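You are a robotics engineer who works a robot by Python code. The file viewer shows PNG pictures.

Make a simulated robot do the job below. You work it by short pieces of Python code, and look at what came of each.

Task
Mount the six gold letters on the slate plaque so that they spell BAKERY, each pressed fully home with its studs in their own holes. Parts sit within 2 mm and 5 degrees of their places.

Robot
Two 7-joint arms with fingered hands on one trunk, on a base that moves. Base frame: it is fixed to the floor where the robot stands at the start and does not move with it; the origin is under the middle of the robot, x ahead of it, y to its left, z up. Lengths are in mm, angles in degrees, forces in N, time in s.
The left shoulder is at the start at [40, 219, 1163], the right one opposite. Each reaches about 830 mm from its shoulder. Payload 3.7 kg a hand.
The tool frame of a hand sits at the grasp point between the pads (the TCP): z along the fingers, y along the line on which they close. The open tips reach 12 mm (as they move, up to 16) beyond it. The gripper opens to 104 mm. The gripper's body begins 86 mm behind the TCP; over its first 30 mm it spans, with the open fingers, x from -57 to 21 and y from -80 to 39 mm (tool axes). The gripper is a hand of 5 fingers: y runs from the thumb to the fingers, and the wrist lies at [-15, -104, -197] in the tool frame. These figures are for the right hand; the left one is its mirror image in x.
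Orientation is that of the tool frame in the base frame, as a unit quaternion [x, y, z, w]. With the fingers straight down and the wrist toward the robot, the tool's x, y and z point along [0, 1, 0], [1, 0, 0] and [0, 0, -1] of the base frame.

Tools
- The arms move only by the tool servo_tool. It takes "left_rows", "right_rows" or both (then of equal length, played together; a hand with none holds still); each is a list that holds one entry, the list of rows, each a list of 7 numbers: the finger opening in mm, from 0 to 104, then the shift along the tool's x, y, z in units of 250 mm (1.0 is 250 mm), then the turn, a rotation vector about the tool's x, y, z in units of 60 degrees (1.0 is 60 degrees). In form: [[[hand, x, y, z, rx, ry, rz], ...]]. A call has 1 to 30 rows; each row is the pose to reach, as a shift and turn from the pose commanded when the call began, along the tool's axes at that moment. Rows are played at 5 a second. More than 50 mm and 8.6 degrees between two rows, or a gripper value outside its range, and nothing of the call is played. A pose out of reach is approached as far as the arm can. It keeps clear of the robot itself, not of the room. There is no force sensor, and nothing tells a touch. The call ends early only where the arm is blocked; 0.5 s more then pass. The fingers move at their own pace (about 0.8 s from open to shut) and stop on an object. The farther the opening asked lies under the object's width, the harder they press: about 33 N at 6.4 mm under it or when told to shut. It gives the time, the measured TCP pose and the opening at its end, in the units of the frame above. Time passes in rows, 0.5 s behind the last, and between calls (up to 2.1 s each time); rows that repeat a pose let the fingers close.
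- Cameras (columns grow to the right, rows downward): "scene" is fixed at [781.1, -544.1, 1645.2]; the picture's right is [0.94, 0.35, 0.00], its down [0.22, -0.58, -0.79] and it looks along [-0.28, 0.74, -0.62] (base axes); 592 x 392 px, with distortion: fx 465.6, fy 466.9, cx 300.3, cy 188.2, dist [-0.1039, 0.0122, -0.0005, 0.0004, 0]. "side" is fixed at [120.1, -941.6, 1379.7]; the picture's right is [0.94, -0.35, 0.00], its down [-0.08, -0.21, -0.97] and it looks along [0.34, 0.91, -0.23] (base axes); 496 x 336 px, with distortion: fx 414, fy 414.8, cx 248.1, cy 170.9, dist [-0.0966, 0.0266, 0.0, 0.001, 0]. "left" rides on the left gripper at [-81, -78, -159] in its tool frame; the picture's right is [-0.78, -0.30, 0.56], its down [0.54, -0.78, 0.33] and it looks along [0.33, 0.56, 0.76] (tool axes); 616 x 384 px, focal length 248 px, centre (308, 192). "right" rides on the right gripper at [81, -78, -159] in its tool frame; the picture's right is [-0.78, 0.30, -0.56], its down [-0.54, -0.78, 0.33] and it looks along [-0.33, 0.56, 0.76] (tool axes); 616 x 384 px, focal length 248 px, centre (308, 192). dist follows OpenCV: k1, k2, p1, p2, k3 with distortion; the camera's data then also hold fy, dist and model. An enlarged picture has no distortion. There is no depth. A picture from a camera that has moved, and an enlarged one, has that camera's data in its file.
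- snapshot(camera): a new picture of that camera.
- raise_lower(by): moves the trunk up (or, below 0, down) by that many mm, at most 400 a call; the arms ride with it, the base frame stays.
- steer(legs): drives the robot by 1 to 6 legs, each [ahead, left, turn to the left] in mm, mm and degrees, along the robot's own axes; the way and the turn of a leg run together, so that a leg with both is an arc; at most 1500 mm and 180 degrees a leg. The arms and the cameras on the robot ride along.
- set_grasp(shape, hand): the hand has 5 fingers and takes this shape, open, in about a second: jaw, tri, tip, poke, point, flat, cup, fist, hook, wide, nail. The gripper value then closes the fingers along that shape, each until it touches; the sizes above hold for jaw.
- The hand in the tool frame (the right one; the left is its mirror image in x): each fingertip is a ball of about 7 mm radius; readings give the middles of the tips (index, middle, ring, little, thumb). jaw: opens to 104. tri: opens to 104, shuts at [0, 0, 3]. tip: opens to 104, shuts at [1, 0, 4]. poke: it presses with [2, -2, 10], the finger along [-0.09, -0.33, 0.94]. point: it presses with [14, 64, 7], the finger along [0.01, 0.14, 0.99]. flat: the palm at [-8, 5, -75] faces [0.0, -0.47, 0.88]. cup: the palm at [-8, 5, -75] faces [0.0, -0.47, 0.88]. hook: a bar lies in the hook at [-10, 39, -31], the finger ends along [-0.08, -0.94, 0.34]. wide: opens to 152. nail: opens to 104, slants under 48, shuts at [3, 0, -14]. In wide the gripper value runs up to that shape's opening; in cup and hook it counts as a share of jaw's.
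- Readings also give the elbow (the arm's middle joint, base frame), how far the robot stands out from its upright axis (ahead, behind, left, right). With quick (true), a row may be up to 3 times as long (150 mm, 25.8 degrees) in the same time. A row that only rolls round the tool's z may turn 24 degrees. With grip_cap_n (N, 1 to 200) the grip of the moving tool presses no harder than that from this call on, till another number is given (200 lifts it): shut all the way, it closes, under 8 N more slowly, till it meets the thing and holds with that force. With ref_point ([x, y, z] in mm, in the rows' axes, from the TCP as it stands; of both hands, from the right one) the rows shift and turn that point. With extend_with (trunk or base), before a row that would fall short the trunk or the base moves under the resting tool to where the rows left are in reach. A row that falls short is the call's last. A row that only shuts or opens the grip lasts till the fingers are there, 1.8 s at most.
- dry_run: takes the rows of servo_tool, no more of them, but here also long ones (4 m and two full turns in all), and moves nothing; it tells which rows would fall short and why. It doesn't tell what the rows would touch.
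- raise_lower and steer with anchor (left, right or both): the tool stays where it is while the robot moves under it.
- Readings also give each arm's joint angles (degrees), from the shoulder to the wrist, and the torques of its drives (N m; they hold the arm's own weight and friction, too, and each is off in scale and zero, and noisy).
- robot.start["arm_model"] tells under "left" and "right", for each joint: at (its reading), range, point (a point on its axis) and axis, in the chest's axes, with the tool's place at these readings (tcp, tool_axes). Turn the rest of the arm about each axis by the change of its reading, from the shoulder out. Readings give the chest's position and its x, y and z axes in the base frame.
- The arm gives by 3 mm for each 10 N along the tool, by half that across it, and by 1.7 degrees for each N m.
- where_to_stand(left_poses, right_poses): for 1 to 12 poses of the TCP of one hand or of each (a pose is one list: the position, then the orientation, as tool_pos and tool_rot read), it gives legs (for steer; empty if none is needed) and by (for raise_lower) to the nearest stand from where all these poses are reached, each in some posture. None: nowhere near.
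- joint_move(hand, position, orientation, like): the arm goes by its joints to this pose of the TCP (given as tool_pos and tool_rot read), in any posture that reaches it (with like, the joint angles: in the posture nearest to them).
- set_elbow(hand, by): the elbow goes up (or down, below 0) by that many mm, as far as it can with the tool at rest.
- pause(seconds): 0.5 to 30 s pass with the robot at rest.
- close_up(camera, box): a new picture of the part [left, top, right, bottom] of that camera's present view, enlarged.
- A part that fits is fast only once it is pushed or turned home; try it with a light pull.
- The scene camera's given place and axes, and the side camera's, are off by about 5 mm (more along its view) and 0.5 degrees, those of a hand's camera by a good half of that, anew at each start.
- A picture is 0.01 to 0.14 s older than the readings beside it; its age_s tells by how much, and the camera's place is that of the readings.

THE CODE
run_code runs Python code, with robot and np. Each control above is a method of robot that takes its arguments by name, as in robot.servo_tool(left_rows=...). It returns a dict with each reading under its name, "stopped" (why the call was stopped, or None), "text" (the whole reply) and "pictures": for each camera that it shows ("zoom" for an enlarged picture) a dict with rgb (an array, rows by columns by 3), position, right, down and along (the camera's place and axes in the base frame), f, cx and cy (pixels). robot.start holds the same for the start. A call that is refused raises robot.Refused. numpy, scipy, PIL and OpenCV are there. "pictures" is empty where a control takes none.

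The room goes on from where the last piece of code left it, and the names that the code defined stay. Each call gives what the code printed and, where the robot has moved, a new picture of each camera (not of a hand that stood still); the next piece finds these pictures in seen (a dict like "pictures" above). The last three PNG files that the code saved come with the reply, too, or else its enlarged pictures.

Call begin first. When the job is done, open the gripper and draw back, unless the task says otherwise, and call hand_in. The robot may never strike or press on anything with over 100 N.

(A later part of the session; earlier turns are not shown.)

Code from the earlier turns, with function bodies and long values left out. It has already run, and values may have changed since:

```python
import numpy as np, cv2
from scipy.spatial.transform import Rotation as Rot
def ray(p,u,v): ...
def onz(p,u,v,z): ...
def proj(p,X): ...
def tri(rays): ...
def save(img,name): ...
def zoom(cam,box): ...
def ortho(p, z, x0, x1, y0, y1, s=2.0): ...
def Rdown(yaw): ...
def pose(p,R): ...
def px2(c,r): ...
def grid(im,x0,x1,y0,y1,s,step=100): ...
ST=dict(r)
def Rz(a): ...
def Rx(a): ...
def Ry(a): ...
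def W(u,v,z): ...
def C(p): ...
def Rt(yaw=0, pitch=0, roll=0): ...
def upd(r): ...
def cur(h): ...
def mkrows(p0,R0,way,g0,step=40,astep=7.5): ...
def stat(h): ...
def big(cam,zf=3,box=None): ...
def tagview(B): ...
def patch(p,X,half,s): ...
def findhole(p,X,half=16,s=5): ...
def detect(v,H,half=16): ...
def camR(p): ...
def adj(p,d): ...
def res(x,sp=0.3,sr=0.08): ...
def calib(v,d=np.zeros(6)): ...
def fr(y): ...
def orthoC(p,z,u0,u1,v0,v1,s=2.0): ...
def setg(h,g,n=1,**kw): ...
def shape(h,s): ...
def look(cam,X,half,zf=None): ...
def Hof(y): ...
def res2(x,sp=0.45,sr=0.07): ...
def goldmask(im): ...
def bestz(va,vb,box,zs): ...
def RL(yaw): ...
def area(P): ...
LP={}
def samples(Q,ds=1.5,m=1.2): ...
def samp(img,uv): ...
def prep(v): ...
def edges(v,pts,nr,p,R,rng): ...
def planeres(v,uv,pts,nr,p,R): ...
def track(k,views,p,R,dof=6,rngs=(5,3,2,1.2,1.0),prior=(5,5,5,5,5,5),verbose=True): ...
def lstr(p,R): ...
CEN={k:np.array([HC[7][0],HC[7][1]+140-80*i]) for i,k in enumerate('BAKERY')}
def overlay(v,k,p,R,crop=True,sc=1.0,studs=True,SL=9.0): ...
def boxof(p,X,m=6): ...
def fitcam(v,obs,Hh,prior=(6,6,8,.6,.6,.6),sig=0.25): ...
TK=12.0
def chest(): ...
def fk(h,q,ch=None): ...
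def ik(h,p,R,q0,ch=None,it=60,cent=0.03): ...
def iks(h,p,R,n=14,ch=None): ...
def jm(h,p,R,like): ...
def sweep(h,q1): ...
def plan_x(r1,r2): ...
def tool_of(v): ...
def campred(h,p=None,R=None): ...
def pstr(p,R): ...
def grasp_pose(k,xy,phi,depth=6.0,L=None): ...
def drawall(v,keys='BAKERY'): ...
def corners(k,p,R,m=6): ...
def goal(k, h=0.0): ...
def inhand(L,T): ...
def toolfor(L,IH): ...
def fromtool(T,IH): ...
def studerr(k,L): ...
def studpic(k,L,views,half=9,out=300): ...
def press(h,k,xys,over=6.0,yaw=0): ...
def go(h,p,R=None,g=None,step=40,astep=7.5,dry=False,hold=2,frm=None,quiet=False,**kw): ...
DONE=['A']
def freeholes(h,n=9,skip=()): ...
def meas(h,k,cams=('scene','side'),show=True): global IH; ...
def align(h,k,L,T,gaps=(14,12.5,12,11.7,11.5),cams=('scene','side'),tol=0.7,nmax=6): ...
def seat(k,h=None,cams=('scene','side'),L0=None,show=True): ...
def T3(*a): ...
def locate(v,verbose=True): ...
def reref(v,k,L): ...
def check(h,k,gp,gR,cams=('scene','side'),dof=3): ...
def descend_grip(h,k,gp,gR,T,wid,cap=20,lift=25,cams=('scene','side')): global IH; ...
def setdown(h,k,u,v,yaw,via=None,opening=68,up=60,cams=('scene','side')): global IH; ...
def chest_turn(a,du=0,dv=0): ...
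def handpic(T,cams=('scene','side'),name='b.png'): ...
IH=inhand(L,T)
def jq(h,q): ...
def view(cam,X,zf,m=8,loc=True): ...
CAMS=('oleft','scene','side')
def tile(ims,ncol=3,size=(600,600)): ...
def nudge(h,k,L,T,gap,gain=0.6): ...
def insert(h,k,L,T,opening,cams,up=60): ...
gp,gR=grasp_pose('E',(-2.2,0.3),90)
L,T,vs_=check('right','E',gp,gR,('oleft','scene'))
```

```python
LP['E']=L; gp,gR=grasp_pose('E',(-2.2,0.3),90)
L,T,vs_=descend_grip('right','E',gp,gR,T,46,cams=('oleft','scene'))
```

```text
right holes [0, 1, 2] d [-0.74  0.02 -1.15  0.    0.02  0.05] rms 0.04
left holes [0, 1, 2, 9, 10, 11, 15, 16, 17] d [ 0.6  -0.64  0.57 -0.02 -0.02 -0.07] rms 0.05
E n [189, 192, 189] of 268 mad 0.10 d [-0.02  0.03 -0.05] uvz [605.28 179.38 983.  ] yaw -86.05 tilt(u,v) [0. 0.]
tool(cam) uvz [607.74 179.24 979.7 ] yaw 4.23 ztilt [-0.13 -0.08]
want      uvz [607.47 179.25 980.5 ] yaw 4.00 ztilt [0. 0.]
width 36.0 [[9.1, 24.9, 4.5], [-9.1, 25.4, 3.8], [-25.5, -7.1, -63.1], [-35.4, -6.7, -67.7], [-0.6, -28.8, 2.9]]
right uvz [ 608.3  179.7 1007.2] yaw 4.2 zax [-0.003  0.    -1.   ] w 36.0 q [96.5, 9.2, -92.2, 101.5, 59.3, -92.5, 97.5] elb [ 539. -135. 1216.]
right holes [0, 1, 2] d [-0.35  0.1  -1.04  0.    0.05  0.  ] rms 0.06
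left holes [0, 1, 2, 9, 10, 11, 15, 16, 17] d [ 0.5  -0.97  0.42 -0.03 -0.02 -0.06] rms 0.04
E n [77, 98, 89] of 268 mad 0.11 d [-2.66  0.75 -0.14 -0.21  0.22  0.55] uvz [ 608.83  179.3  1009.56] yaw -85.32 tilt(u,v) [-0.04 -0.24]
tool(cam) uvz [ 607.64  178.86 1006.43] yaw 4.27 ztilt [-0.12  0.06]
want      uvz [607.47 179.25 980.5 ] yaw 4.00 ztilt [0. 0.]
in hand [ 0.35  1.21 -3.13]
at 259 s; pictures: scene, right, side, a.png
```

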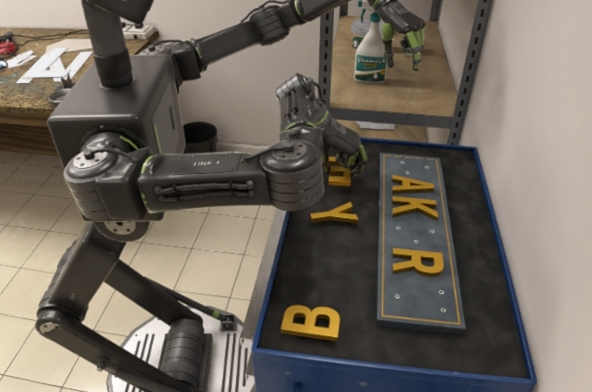

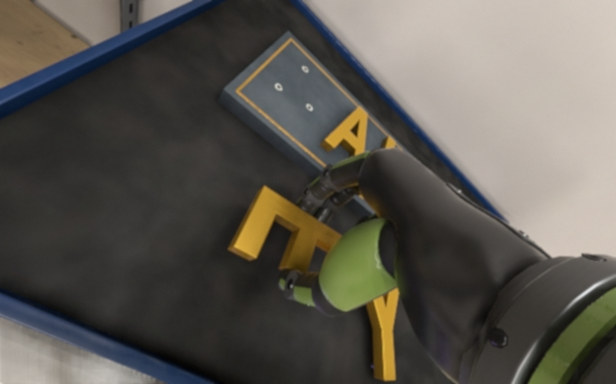

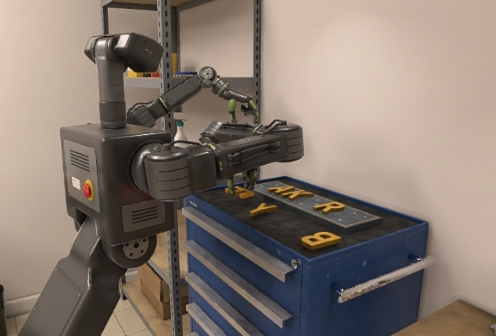

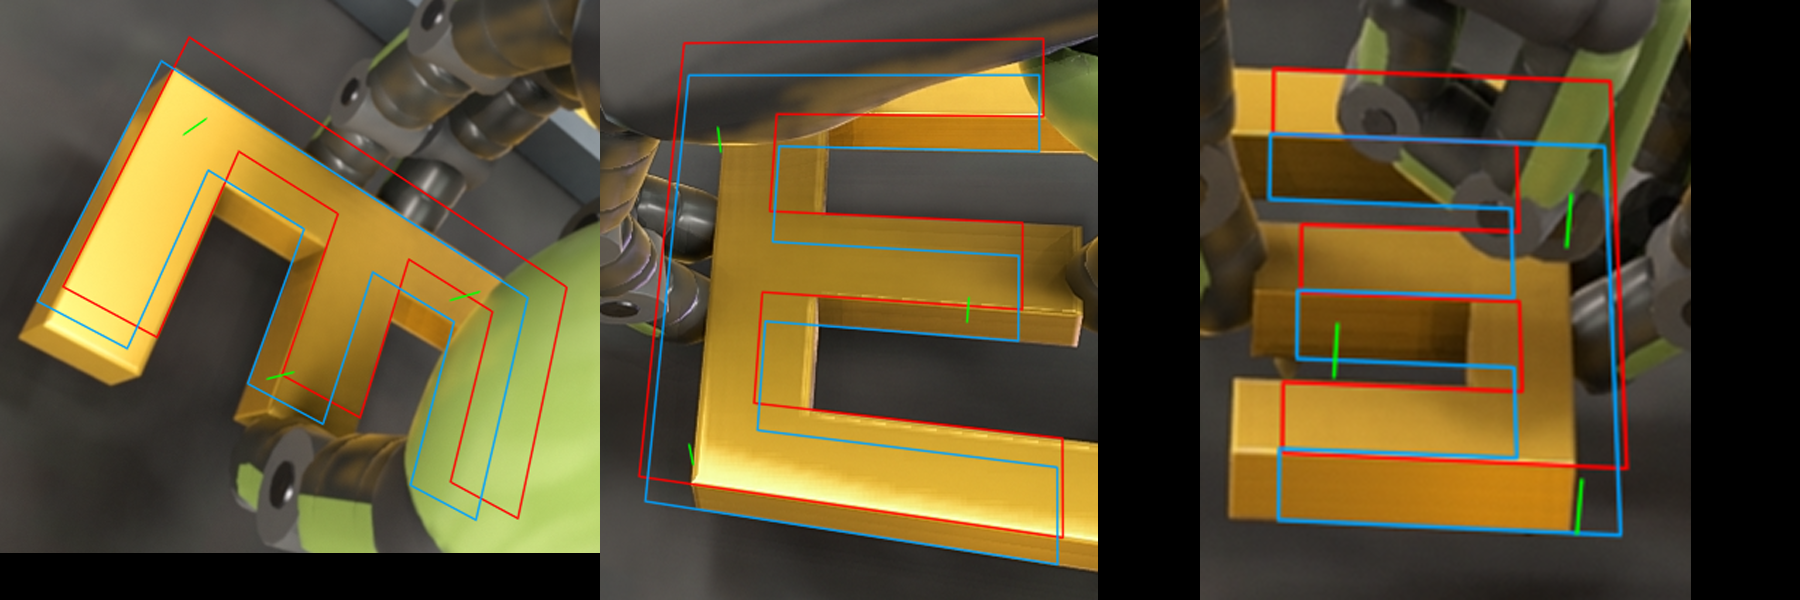

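```python
L=track('E',vs_,L[0]+W(-7,0,0),L[1],dof=6,rngs=(4,3,2,1.2,1)); LP['E']=L; IH=inhand(L,T); print(IH[0])
save(tile([overlay(v,'E',*L,SL=10) for v in vs_],3),'c.png')
assert abs(IH[0][1]+5)<2.5
tp,tR=toolfor(goal('E',20),IH); p,R=cur('right')
go('right',p+[0,0,45],R,step=15,quiet=True)
go('right',[(W(690,70,1055),Rt(45),None),(tp+[0,0,40],tR,None)],step=25,astep=6)
go('left',W(715,310,1110),Rt(-48,22),step=25)
go('right',tp,tR,step=10)
L,T,vs_=meas('right','E',('oleft','side'))
```

```text
E n [175, 198, 170] of 268 mad 0.10 d [ 0.17  0.55  0.02 -0.    0.27 -0.08] uvz [ 601.71  178.74 1009.58] yaw -85.40 tilt(u,v) [-0.31 -0.26]
[ 0.32581302 -5.93021068 -3.13790146]
right uvz [ 771.3   12.  1049.6] yaw 89.5 zax [ 0.005 -0.007 -1.   ] w 36.0 q [89.0, 27.2, -72.0, 53.1, 108.1, -81.5, -54.1] elb [ 534. -236. 1184.]
left uvz [ 715.1  310.5 1111.6] yaw -48.0 zax [ 0.25  -0.277 -0.928] w 60.7 q [79.4, 45.5, -58.5, 80.4, 105.0, -59.1, -29.7] elb [ 345.  525. 1152.]
right uvz [ 774.8   14.3 1009.6] yaw 89.9 zax [ 0.003 -0.008 -1.   ] w 36.0 q [85.6, 27.1, -73.9, 52.9, 108.4, -77.8, -57.0] elb [ 533. -236. 1170.]
right holes [0, 1, 2, 9, 11] d [-0.72 -3.74 -0.5  -0.04  0.02  0.08] rms 0.08
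left holes [0, 2, 9, 10, 15, 16, 17] d [-0.53 -1.99  1.22  0.03 -0.04 -0.09] rms 0.05
E n [186, 149, 162] of 268 mad 0.11 d [-0.37  0.13  0.16  0.75 -0.64 -0.83] uvz [ 773.82   10.73 1012.46] yaw -0.53 tilt(u,v) [-0.73  0.65]
stud tip errors (u,v,height) [[0.43, 2.39, 9.79], [0.44, 3.03, 8.89], [0.1, 2.71, 9.74]] IH [ 0.19 -5.56 -3.3 ]
at 268 s; pictures: scene, right, left, side, c.png, a.png, b.png
```

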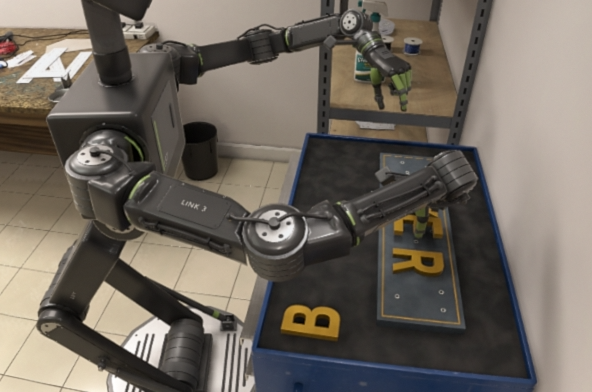

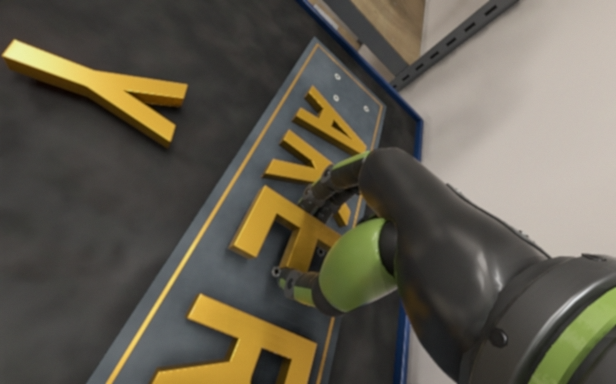

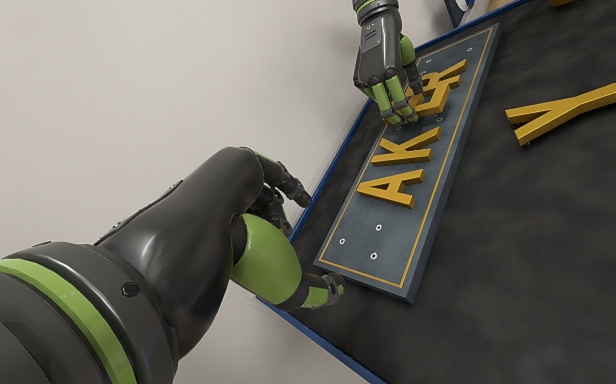

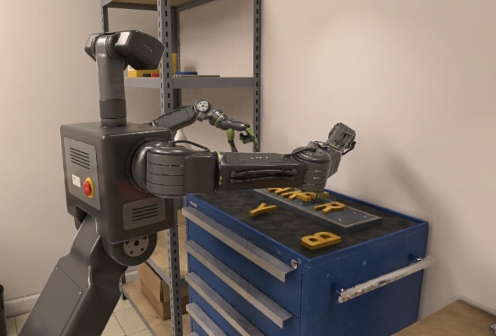

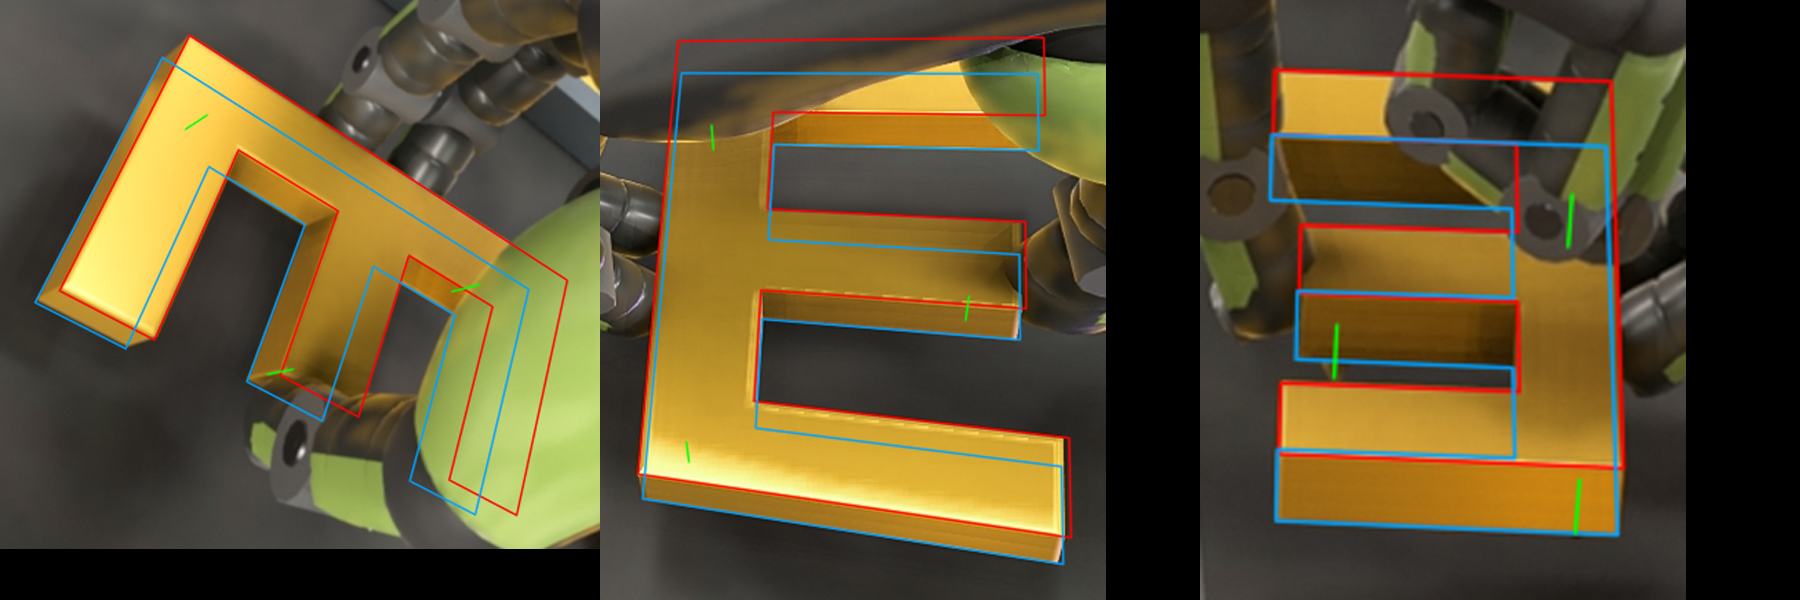

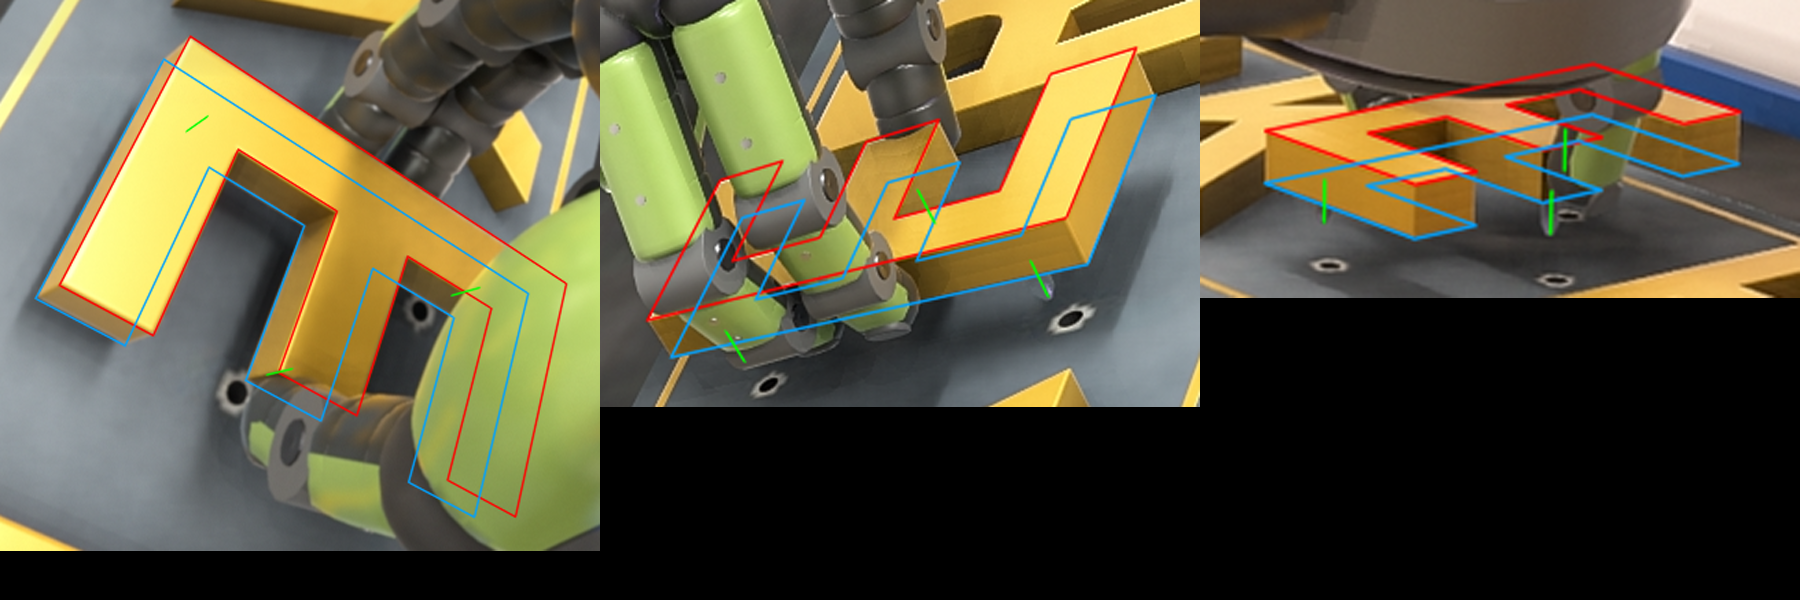

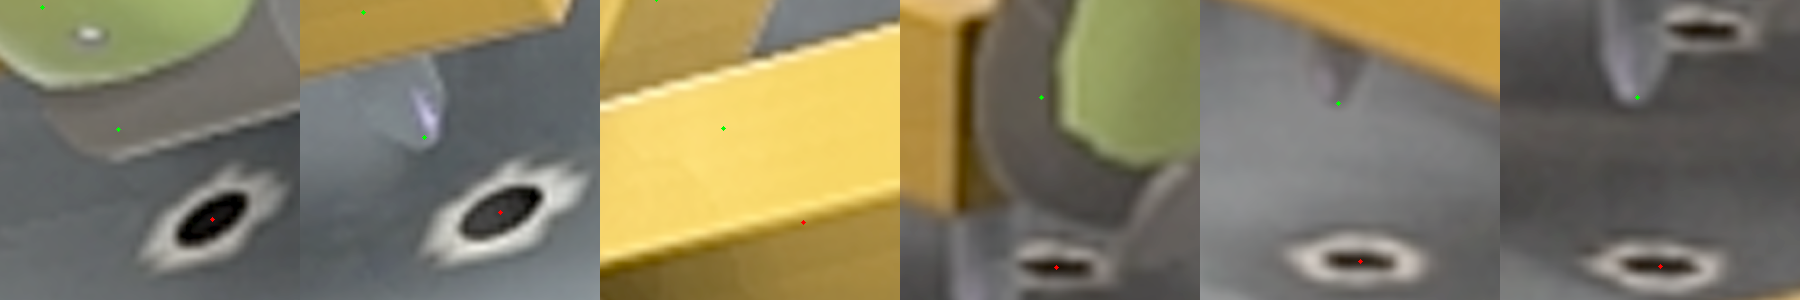

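```python
L,T=align('right','E',L,T,gaps=(14,12.5,12,11.7,11.5),cams=('oleft','side'),tol=0.8,nmax=5)
```

```text
right holes [0, 1, 2] d [-2.27 -4.75 -1.29  0.03 -0.   -0.02] rms 0.07
left holes [0, 2, 9, 10, 15, 16, 17] d [-0.35 -1.85  1.2   0.04 -0.05 -0.09] rms 0.05
E n [185, 159, 188] of 268 mad 0.11 d [-0.08  0.04  0.06  0.07 -0.02 -0.11] uvz [ 774.22    8.92 1007.57] yaw -0.15 tilt(u,v) [-0.08  0.25]
stud tip errors (u,v,height) [[0.45, 0.97, 4.63], [0.45, 1.15, 4.53], [0.35, 1.06, 4.74]] IH [ 0.16 -5.48 -3.36]
right holes [0, 1, 2] d [-1.24 -2.12  0.14  0.01  0.01 -0.04] rms 0.06
left holes [0, 2, 9, 10, 15, 16, 17] d [-0.33 -1.9   1.09  0.03 -0.05 -0.08] rms 0.07
E n [186, 159, 185] of 268 mad 0.20 d [ 0.03 -0.21  0.05  0.09  0.09  0.03] uvz [ 774.46    8.15 1006.  ] yaw -0.02 tilt(u,v) [ 0.01 -0.31]
stud tip errors (u,v,height) [[0.61, 0.49, 3.2], [0.61, 0.52, 3.21], [0.6, 0.5, 3.02]] IH [ 0.37 -5.5  -3.41]
right holes [0, 1, 2] d [-1.32 -2.6   0.02  0.05 -0.05 -0.01] rms 0.02
left holes [0, 2, 15, 16, 17] d [-0.48 -1.86  1.2   0.03 -0.04 -0.09] rms 0.03
E n [186, 160, 182] of 268 mad 0.10 d [-0.1   0.8  -0.37 -0.24  0.12  1.41] uvz [ 774.56    8.47 1004.79] yaw 1.34 tilt(u,v) [0.13 0.19]
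stud tip errors (u,v,height) [[0.18, 1.44, 1.75], [0.2, -0.2, 1.91], [1.01, 0.63, 1.94]] IH [-0.44 -5.42 -3.04]
right holes [0, 1, 2] d [-1.66 -3.1   0.51  0.05 -0.01 -0.01] rms 0.05
left holes [0, 2, 15, 16, 17] d [-0.5  -1.82  1.35  0.03 -0.03 -0.09] rms 0.02
E n [186, 161, 173] of 268 mad 0.18 d [-0.02 -0.57 -0.21 -0.02  0.12 -1.07] uvz [ 773.83    7.4  1003.58] yaw -0.49 tilt(u,v) [ 0.03 -0.34]
stud tip errors (u,v,height) [[0.13, -0.53, 0.77], [0.13, 0.06, 0.82], [-0.17, -0.23, 0.59]] IH [ 0.14 -5.4  -2.83]
at 272 s; pictures: scene, right, side, a.png, b.png
```

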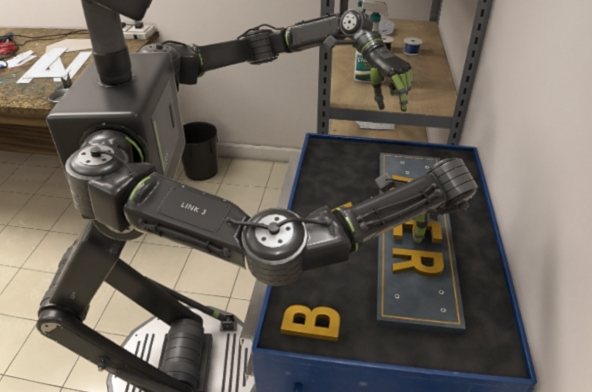

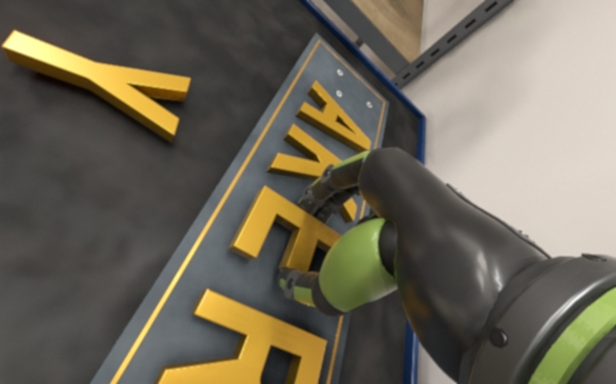

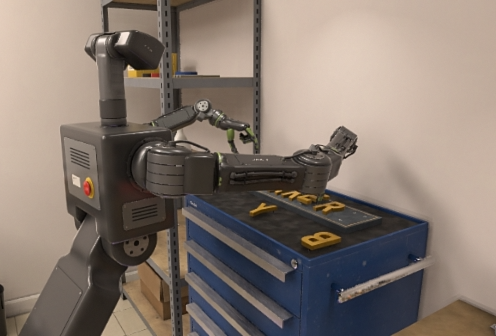

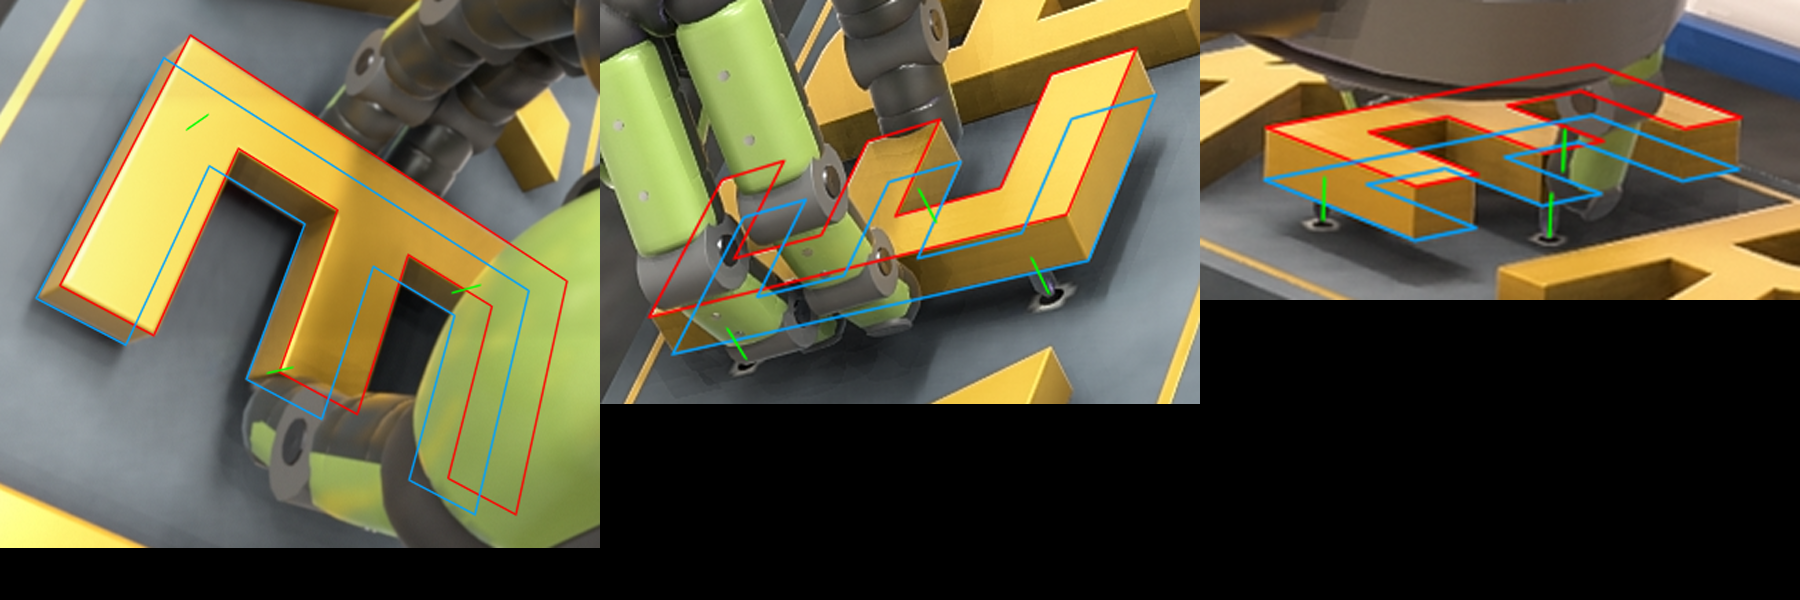

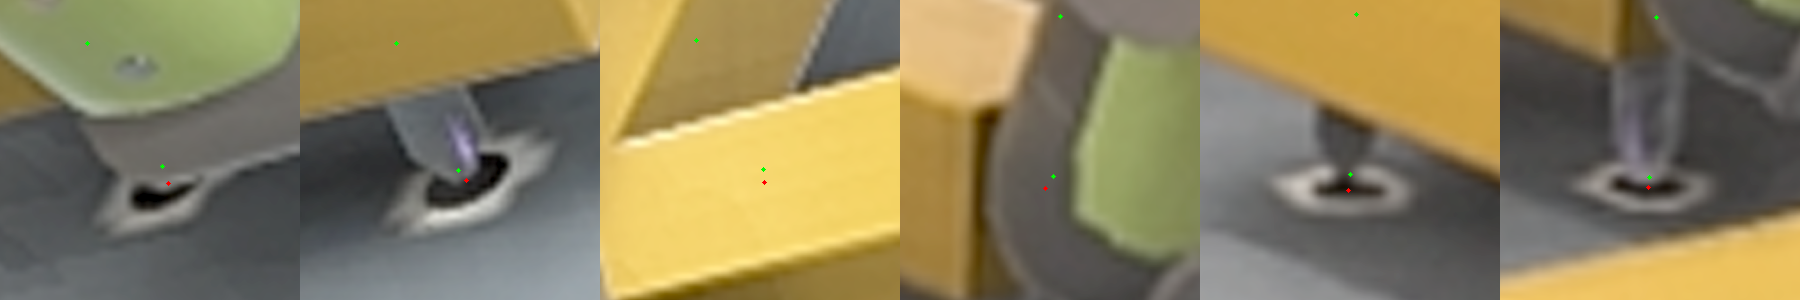

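```python
L,T,ok=insert('right','E',L,T,58,('oleft','side'))
```

```text
right holes [0, 1, 2] d [-0.92 -3.19 -0.74  0.04  0.01 -0.01] rms 0.04
left holes [0, 2, 15, 16, 17] d [-0.5  -1.95  1.1   0.02 -0.04 -0.08] rms 0.03
E n [186, 161, 172] of 268 mad 0.11 d [ 0.06  0.16  0.06 -0.86  0.01  0.45] uvz [774.11   7.94 996.98] yaw -0.00 tilt(u,v) [ 0.88 -0.37]
stud tip errors (u,v,height) [[-0.08, 0.32, -6.32], [-0.08, 0.32, -5.25], [-0.08, 0.32, -6.01]] IH [-0.03 -5.47 -2.9 ]
right uvz [ 773.4   11.3 1054.8] yaw 89.8 zax [-0.008  0.005 -1.   ] w 58.6 q [89.1, 26.6, -71.1, 51.3, 108.5, -82.6, -55.1] elb [ 537. -232. 1188.]
left holes [0, 2, 15, 16, 17] d [-0.56 -1.83  1.09  0.02 -0.03 -0.1 ] rms 0.02
right holes [0, 1, 2] d [-1.62 -2.85 -0.57  0.06 -0.01 -0.03] rms 0.04
E n [236, 268, 265] of 268 mad 0.10 d [-0.42  0.05 -0.95  0.12  0.06 -0.02] uvz [773.91   8.19 992.95] yaw -0.02 tilt(u,v) [-0.12 -0.06]
stud (du,dv,gap) [[0.11, 0.43, 0.14], [0.11, 0.45, -0.0], [0.09, 0.44, 0.03]]
at 277 s; pictures: scene, right, side, b.png, a.png
```

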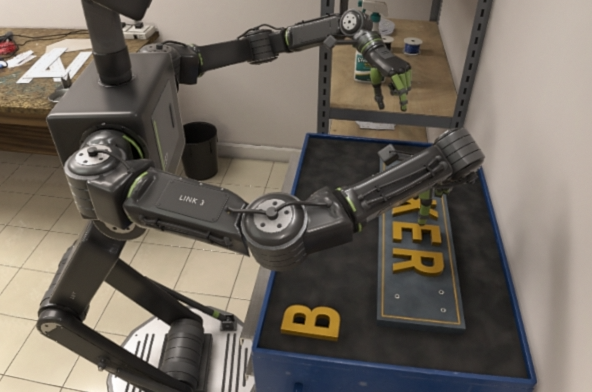

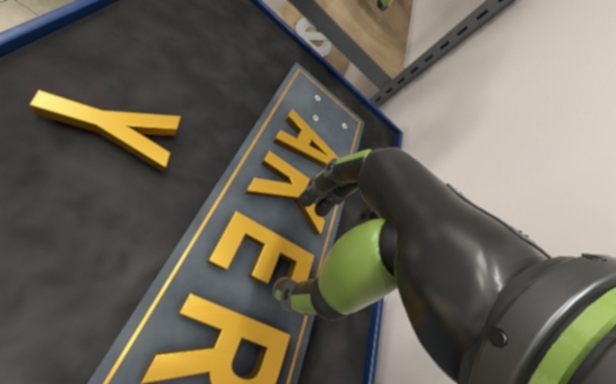

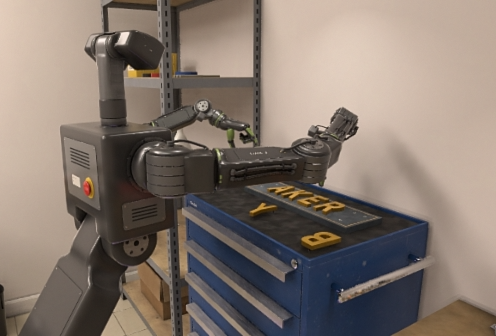

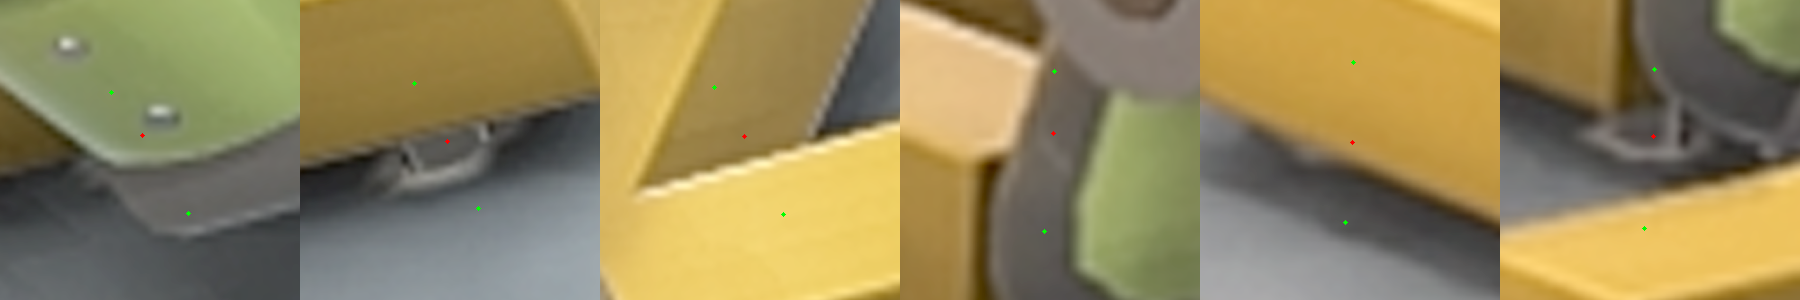

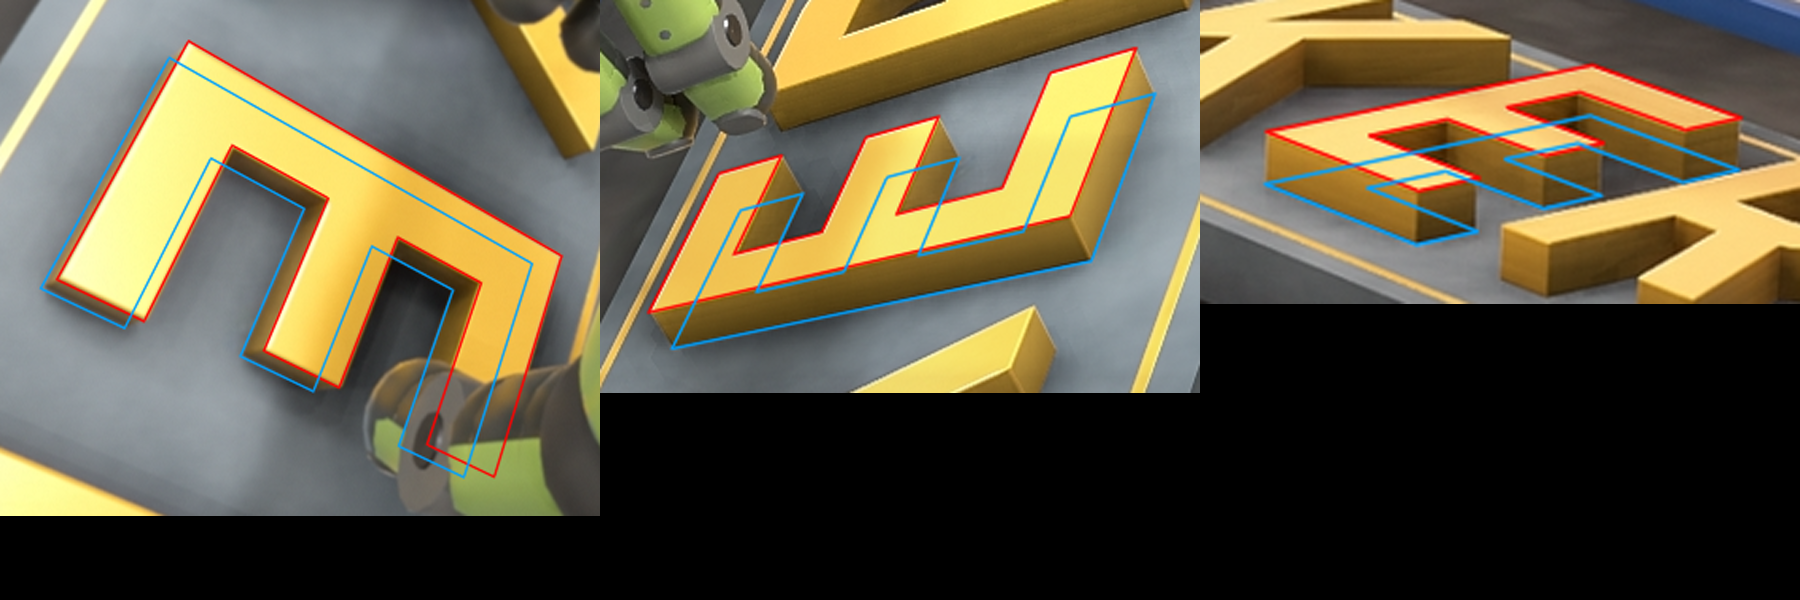

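```python
go('right',W(700,20,1080),Rt(50),step=25,astep=6,quiet=True)
shape('right','tip'); setg('right',92,3)
gp,gR=grasp_pose('Y',(0,-11.4),0); print(pstr(gp,gR))
go('right',gp+[0,0,70],gR,step=25,astep=6); go('right',gp+[0,0,27],gR,step=12)
L,T,vs_=check('right','Y',gp,gR,CAMS); print(ST['right_fingertips'])
```

```text
uvz [589.12  48.34 980.4 ] yaw 19.40 ztilt [0. 0.]
right uvz [ 592.    47.5 1050. ] yaw 19.2 zax [ 0.005  0.003 -1.   ] w 93.7 q [100.6, 38.6, -88.2, 125.6, 64.8, -84.2, 79.0] elb [ 512. -294. 1235.]
right uvz [ 585.9   47.3 1006.4] yaw 19.6 zax [-0.002 -0.006 -1.   ] w 93.7 q [95.4, 38.4, -91.5, 127.2, 58.0, -82.6, 81.3] elb [ 513. -293. 1212.]
right holes [0, 1, 2] d [-1.63 -0.23 -0.48  0.02  0.01 -0.04] rms 0.04
left holes [0, 1, 2, 15, 16, 17] d [-0.53 -2.16  1.29  0.02 -0.02 -0.09] rms 0.02
Y n [205, 169, 192, 206] of 206 mad 0.10 d [ 0.03 -0.17  0.03] uvz [599.72  52.05 982.9 ] yaw 19.43 tilt(u,v) [0. 0.]
tool(cam) uvz [ 586.45   48.16 1006.39] yaw 19.82 ztilt [-0.13 -0.4 ]
want      uvz [589.12  48.34 980.4 ] yaw 19.40 ztilt [0. 0.]
[[0.3, 53.5, 4.5], [-8.7, -3.8, -47.7], [-25.0, -6.9, -55.1], [-35.5, -7.9, -62.4], [0.6, -54.8, 2.6]]
at 284 s; pictures: scene, right, side, a.png
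```

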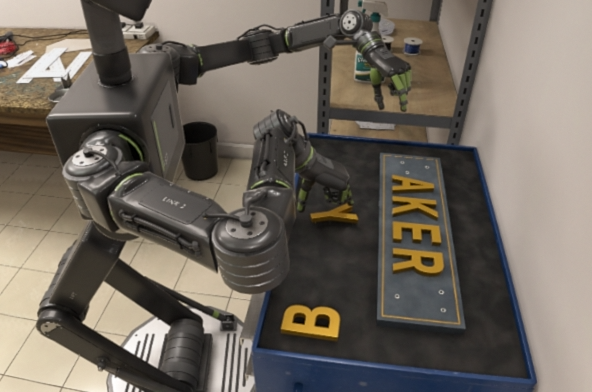

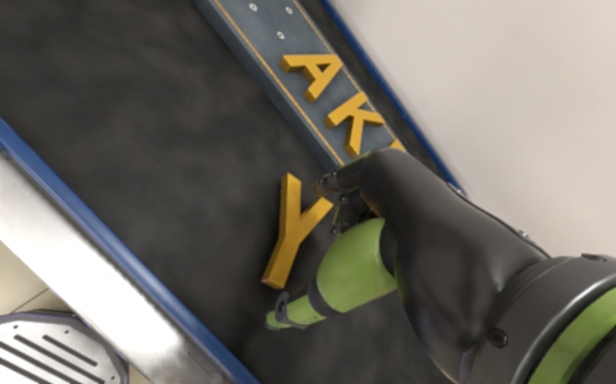

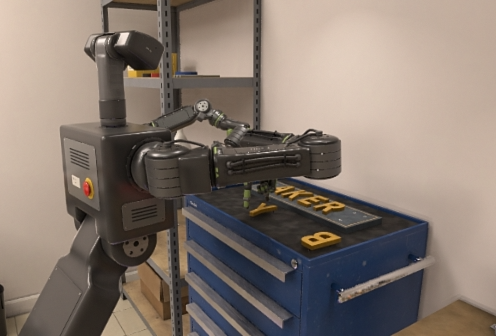

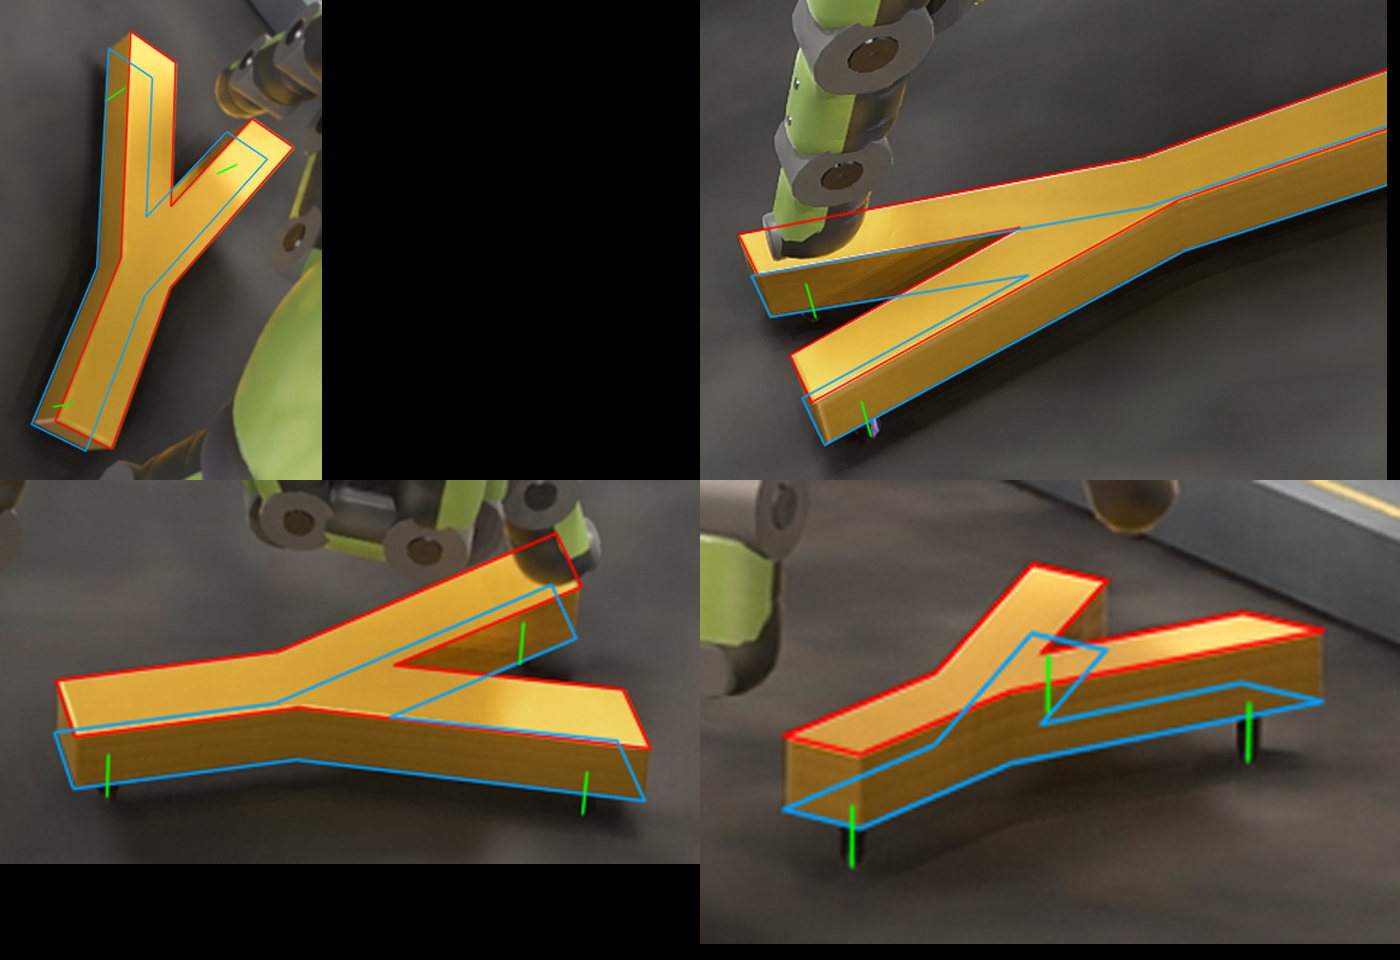

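```python
LP['Y']=L; gp,gR=grasp_pose('Y',(0,-10),0)
go('right',gp+[0,0,17],gR,frm=T,step=5,quiet=True)
L,T,vs_=check('right','Y',gp,gR,('scene','side'))
L,T,vs_=descend_grip('right','Y',gp,gR,T,75,cap=17,cams=('scene','side'))
```

```text
right no holes
Y n [165, 205] of 206 mad 0.10 d [-0.11 -0.01 -0.02] uvz [599.68  52.15 982.9 ] yaw 19.41 tilt(u,v) [0. 0.]
  reref [-1.14  1.59  0.09]
tool(cam) uvz [591.06  48.41 996.03] yaw 19.24 ztilt [-0.21  0.24]
want      uvz [590.29  48.72 980.4 ] yaw 19.43 ztilt [0. 0.]
right no holes
Y n [123, 188] of 206 mad 0.10 d [-0.1   0.08 -0.01] uvz [599.76  52.17 982.9 ] yaw 19.42 tilt(u,v) [0. 0.]
  reref [0.95 0.9  1.18]
tool(cam) uvz [589.96  49.38 980.83] yaw 19.19 ztilt [ 0.28 -0.26]
want      uvz [590.29  48.72 980.4 ] yaw 19.43 ztilt [0. 0.]
width 61.3 [[-1.1, 36.9, 3.9], [-9.4, -3.0, -57.7], [-25.8, -6.4, -63.5], [-35.6, -6.8, -68.6], [0.6, -37.9, 2.9]]
right uvz [ 590.5   49.9 1005.6] yaw 19.2 zax [ 0.007 -0.004 -1.   ] w 61.3 q [96.2, 38.0, -92.6, 126.5, 57.6, -81.9, 82.0] elb [ 512. -290. 1214.]
right holes [0, 1, 2] d [-0.68 -0.33 -0.02 -0.05 -0.01  0.  ] rms 0.04
Y n [149, 130, 121] of 206 mad 0.10 d [-0.23  2.76  0.99 -0.66 -1.25  2.21] uvz [ 602.5    54.48 1009.16] yaw 21.37 tilt(u,v) [-0.23  1.62]
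tool(cam) uvz [ 590.72   49.99 1006.11] yaw 19.30 ztilt [ 0.27 -0.18]
want      uvz [590.29  48.72 980.4 ] yaw 19.43 ztilt [0. 0.]
in hand [ 0.33 12.61 -3.01]
at 291 s; pictures: scene, right, side, a.png
```

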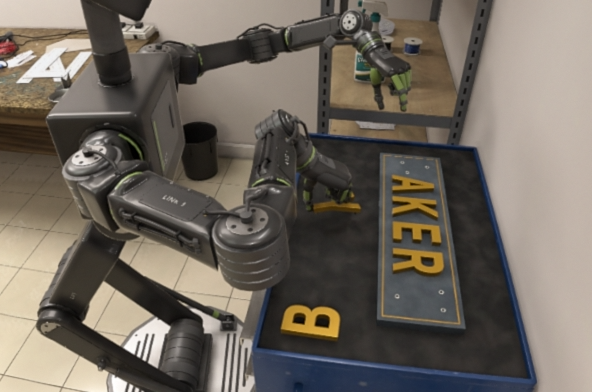

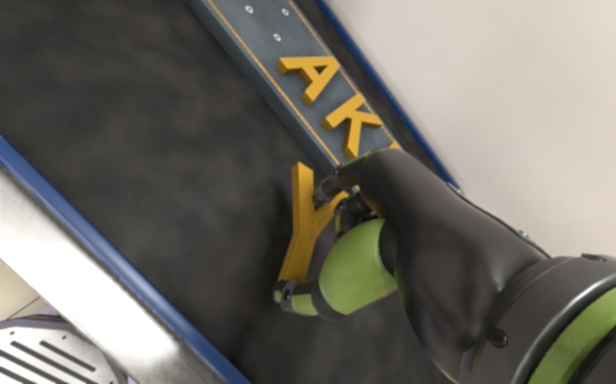

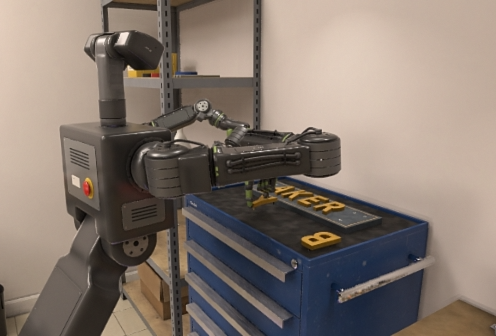

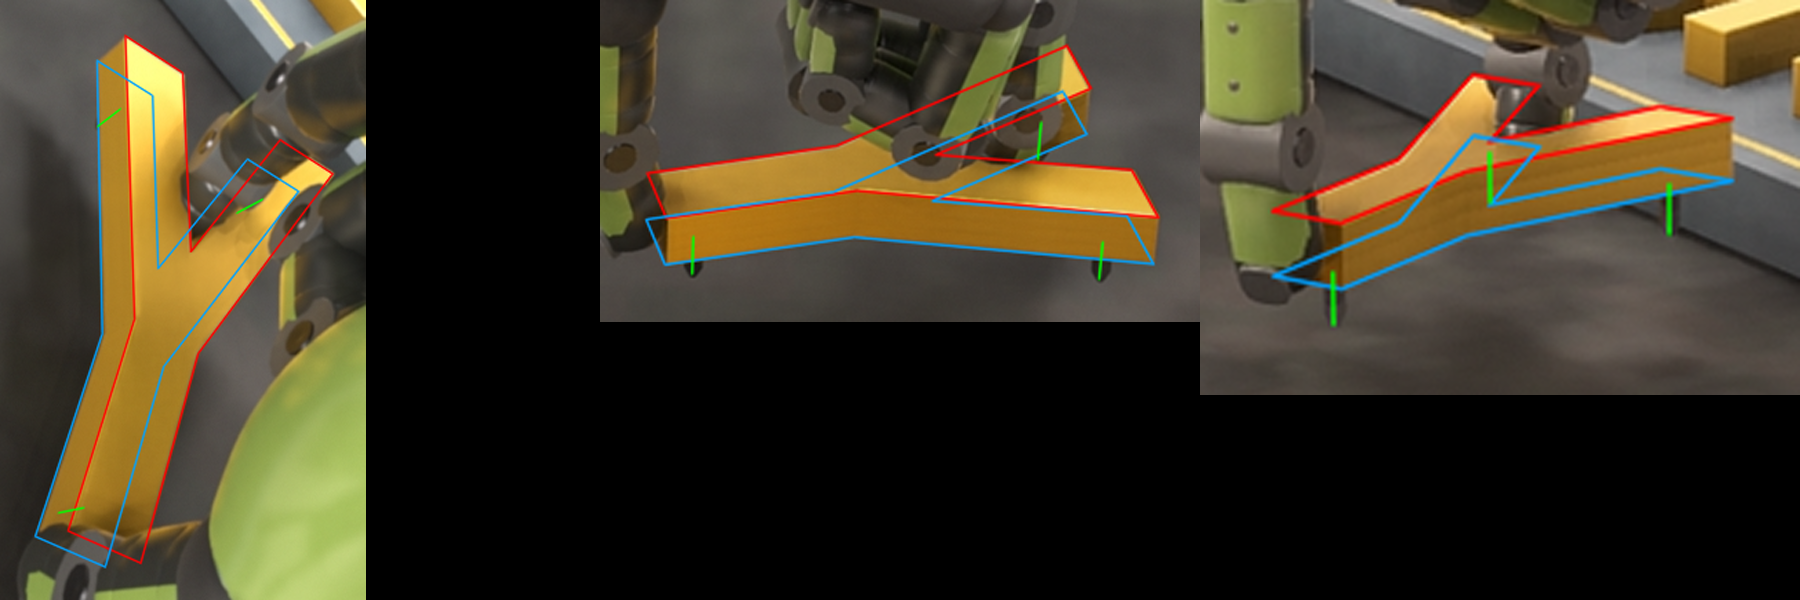

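```python
def meas(h,k,cams=('scene','side'),show=True):
    global IH
    LP[k]=fromtool(cur(h),IH)
    vl=view(h,np.vstack([corners(k,*LP[k]),freeholes(h,7,k)]),3)
    if not vl.get('located'):
        # refer the camera to a mounted neighbour
        for nb in sorted(DONE,key=lambda n:abs(CEN[n][1]-CEN[k][1])):
            uv=proj(campred(h),LP[nb][0])[0]
            if 30<uv[1]<340 and ((330<uv[0]<580) if h=='left' else (30<uv[0]<290)):
                vl=view(h,np.vstack([corners(k,*LP[k]),corners(nb,*LP[nb])]),3,loc=False); vl=reref(vl,nb,LP[nb]); break
    T=tool_of(vl); LP[k]=fromtool(T,IH)
    vs=[view(c,corners(k,*LP[k],8),6) for c in cams]
    if vl.get('located'): L=track(k,[vl]+vs,*LP[k],dof=6,rngs=(2.5,1.5,1.2,1))
    else:
        L=track(k,vs,*LP[k],dof=6,rngs=(3,2,1.5,1.2,1)); vl=reref(vl,k,L); T=tool_of(vl); L=track(k,[vl]+vs,*L,dof=6,rngs=(1.2,1))
    LP[k]=L; IH=inhand(L,T)
    print('stud tip errors (u,v,height)',studerr(k,L).round(2).tolist(),'IH',IH[0].round(2))
    if show:
        save(tile([overlay(v,k,*L,SL=10) for v in [vl]+vs],1+len(vs)),'a.png')
        if vs: save(studpic(k,L,vs),'b.png')
    return L,T,[vl]+vs
tp,tR=toolfor(goal('Y',20),IH); p,R=cur('right')
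go('right',p+[0,0,45],R,step=15,quiet=True)
go('right',tp+[0,0,40],tR,step=22,astep=6)
go('right',tp,tR,step=10)
L,T,vs_=meas('right','Y',CAMS)
```

```text
right uvz [ 761.8 -151.7 1050.6] yaw -1.7 zax [ 0.006  0.025 -1.   ] w 60.6 q [98.4, 57.5, -89.4, 98.0, 66.1, -73.3, 55.5] elb [ 455. -381. 1212.]
right uvz [ 761.3 -152.3 1008.7] yaw -2.3 zax [ 0.006  0.025 -1.   ] w 60.5 q [93.5, 58.1, -90.6, 99.4, 61.6, -69.4, 58.9] elb [ 451. -382. 1197.]
right no holes
  reref [ 0.04 -0.6   0.1 ]
left holes [0, 1, 2, 15, 17] d [-0.36 -1.41 -0.59  0.05  0.12  0.02] rms 0.03
Y n [155, 107, 127] of 206 mad 0.18 d [ 0.35  0.21 -0.14  0.09 -1.56  0.05] uvz [ 773.7  -153.12 1010.6 ] yaw -0.08 tilt(u,v) [0.17 1.45]
  reref [-0.84  0.3   0.51]
Y n [156, 154, 109, 128] of 206 mad 0.11 d [-0.02  0.01 -0.01 -0.03 -0.03  0.1 ] uvz [ 773.71 -153.1  1010.59] yaw 0.02 tilt(u,v) [0.2  1.48]
stud tip errors (u,v,height) [[-0.23, -1.43, 7.04], [-0.21, -1.42, 8.08], [-0.22, -1.45, 7.84]] IH [-0.28 13.68 -2.36]
at 297 s; pictures: scene, right, side, a.png, b.png
```

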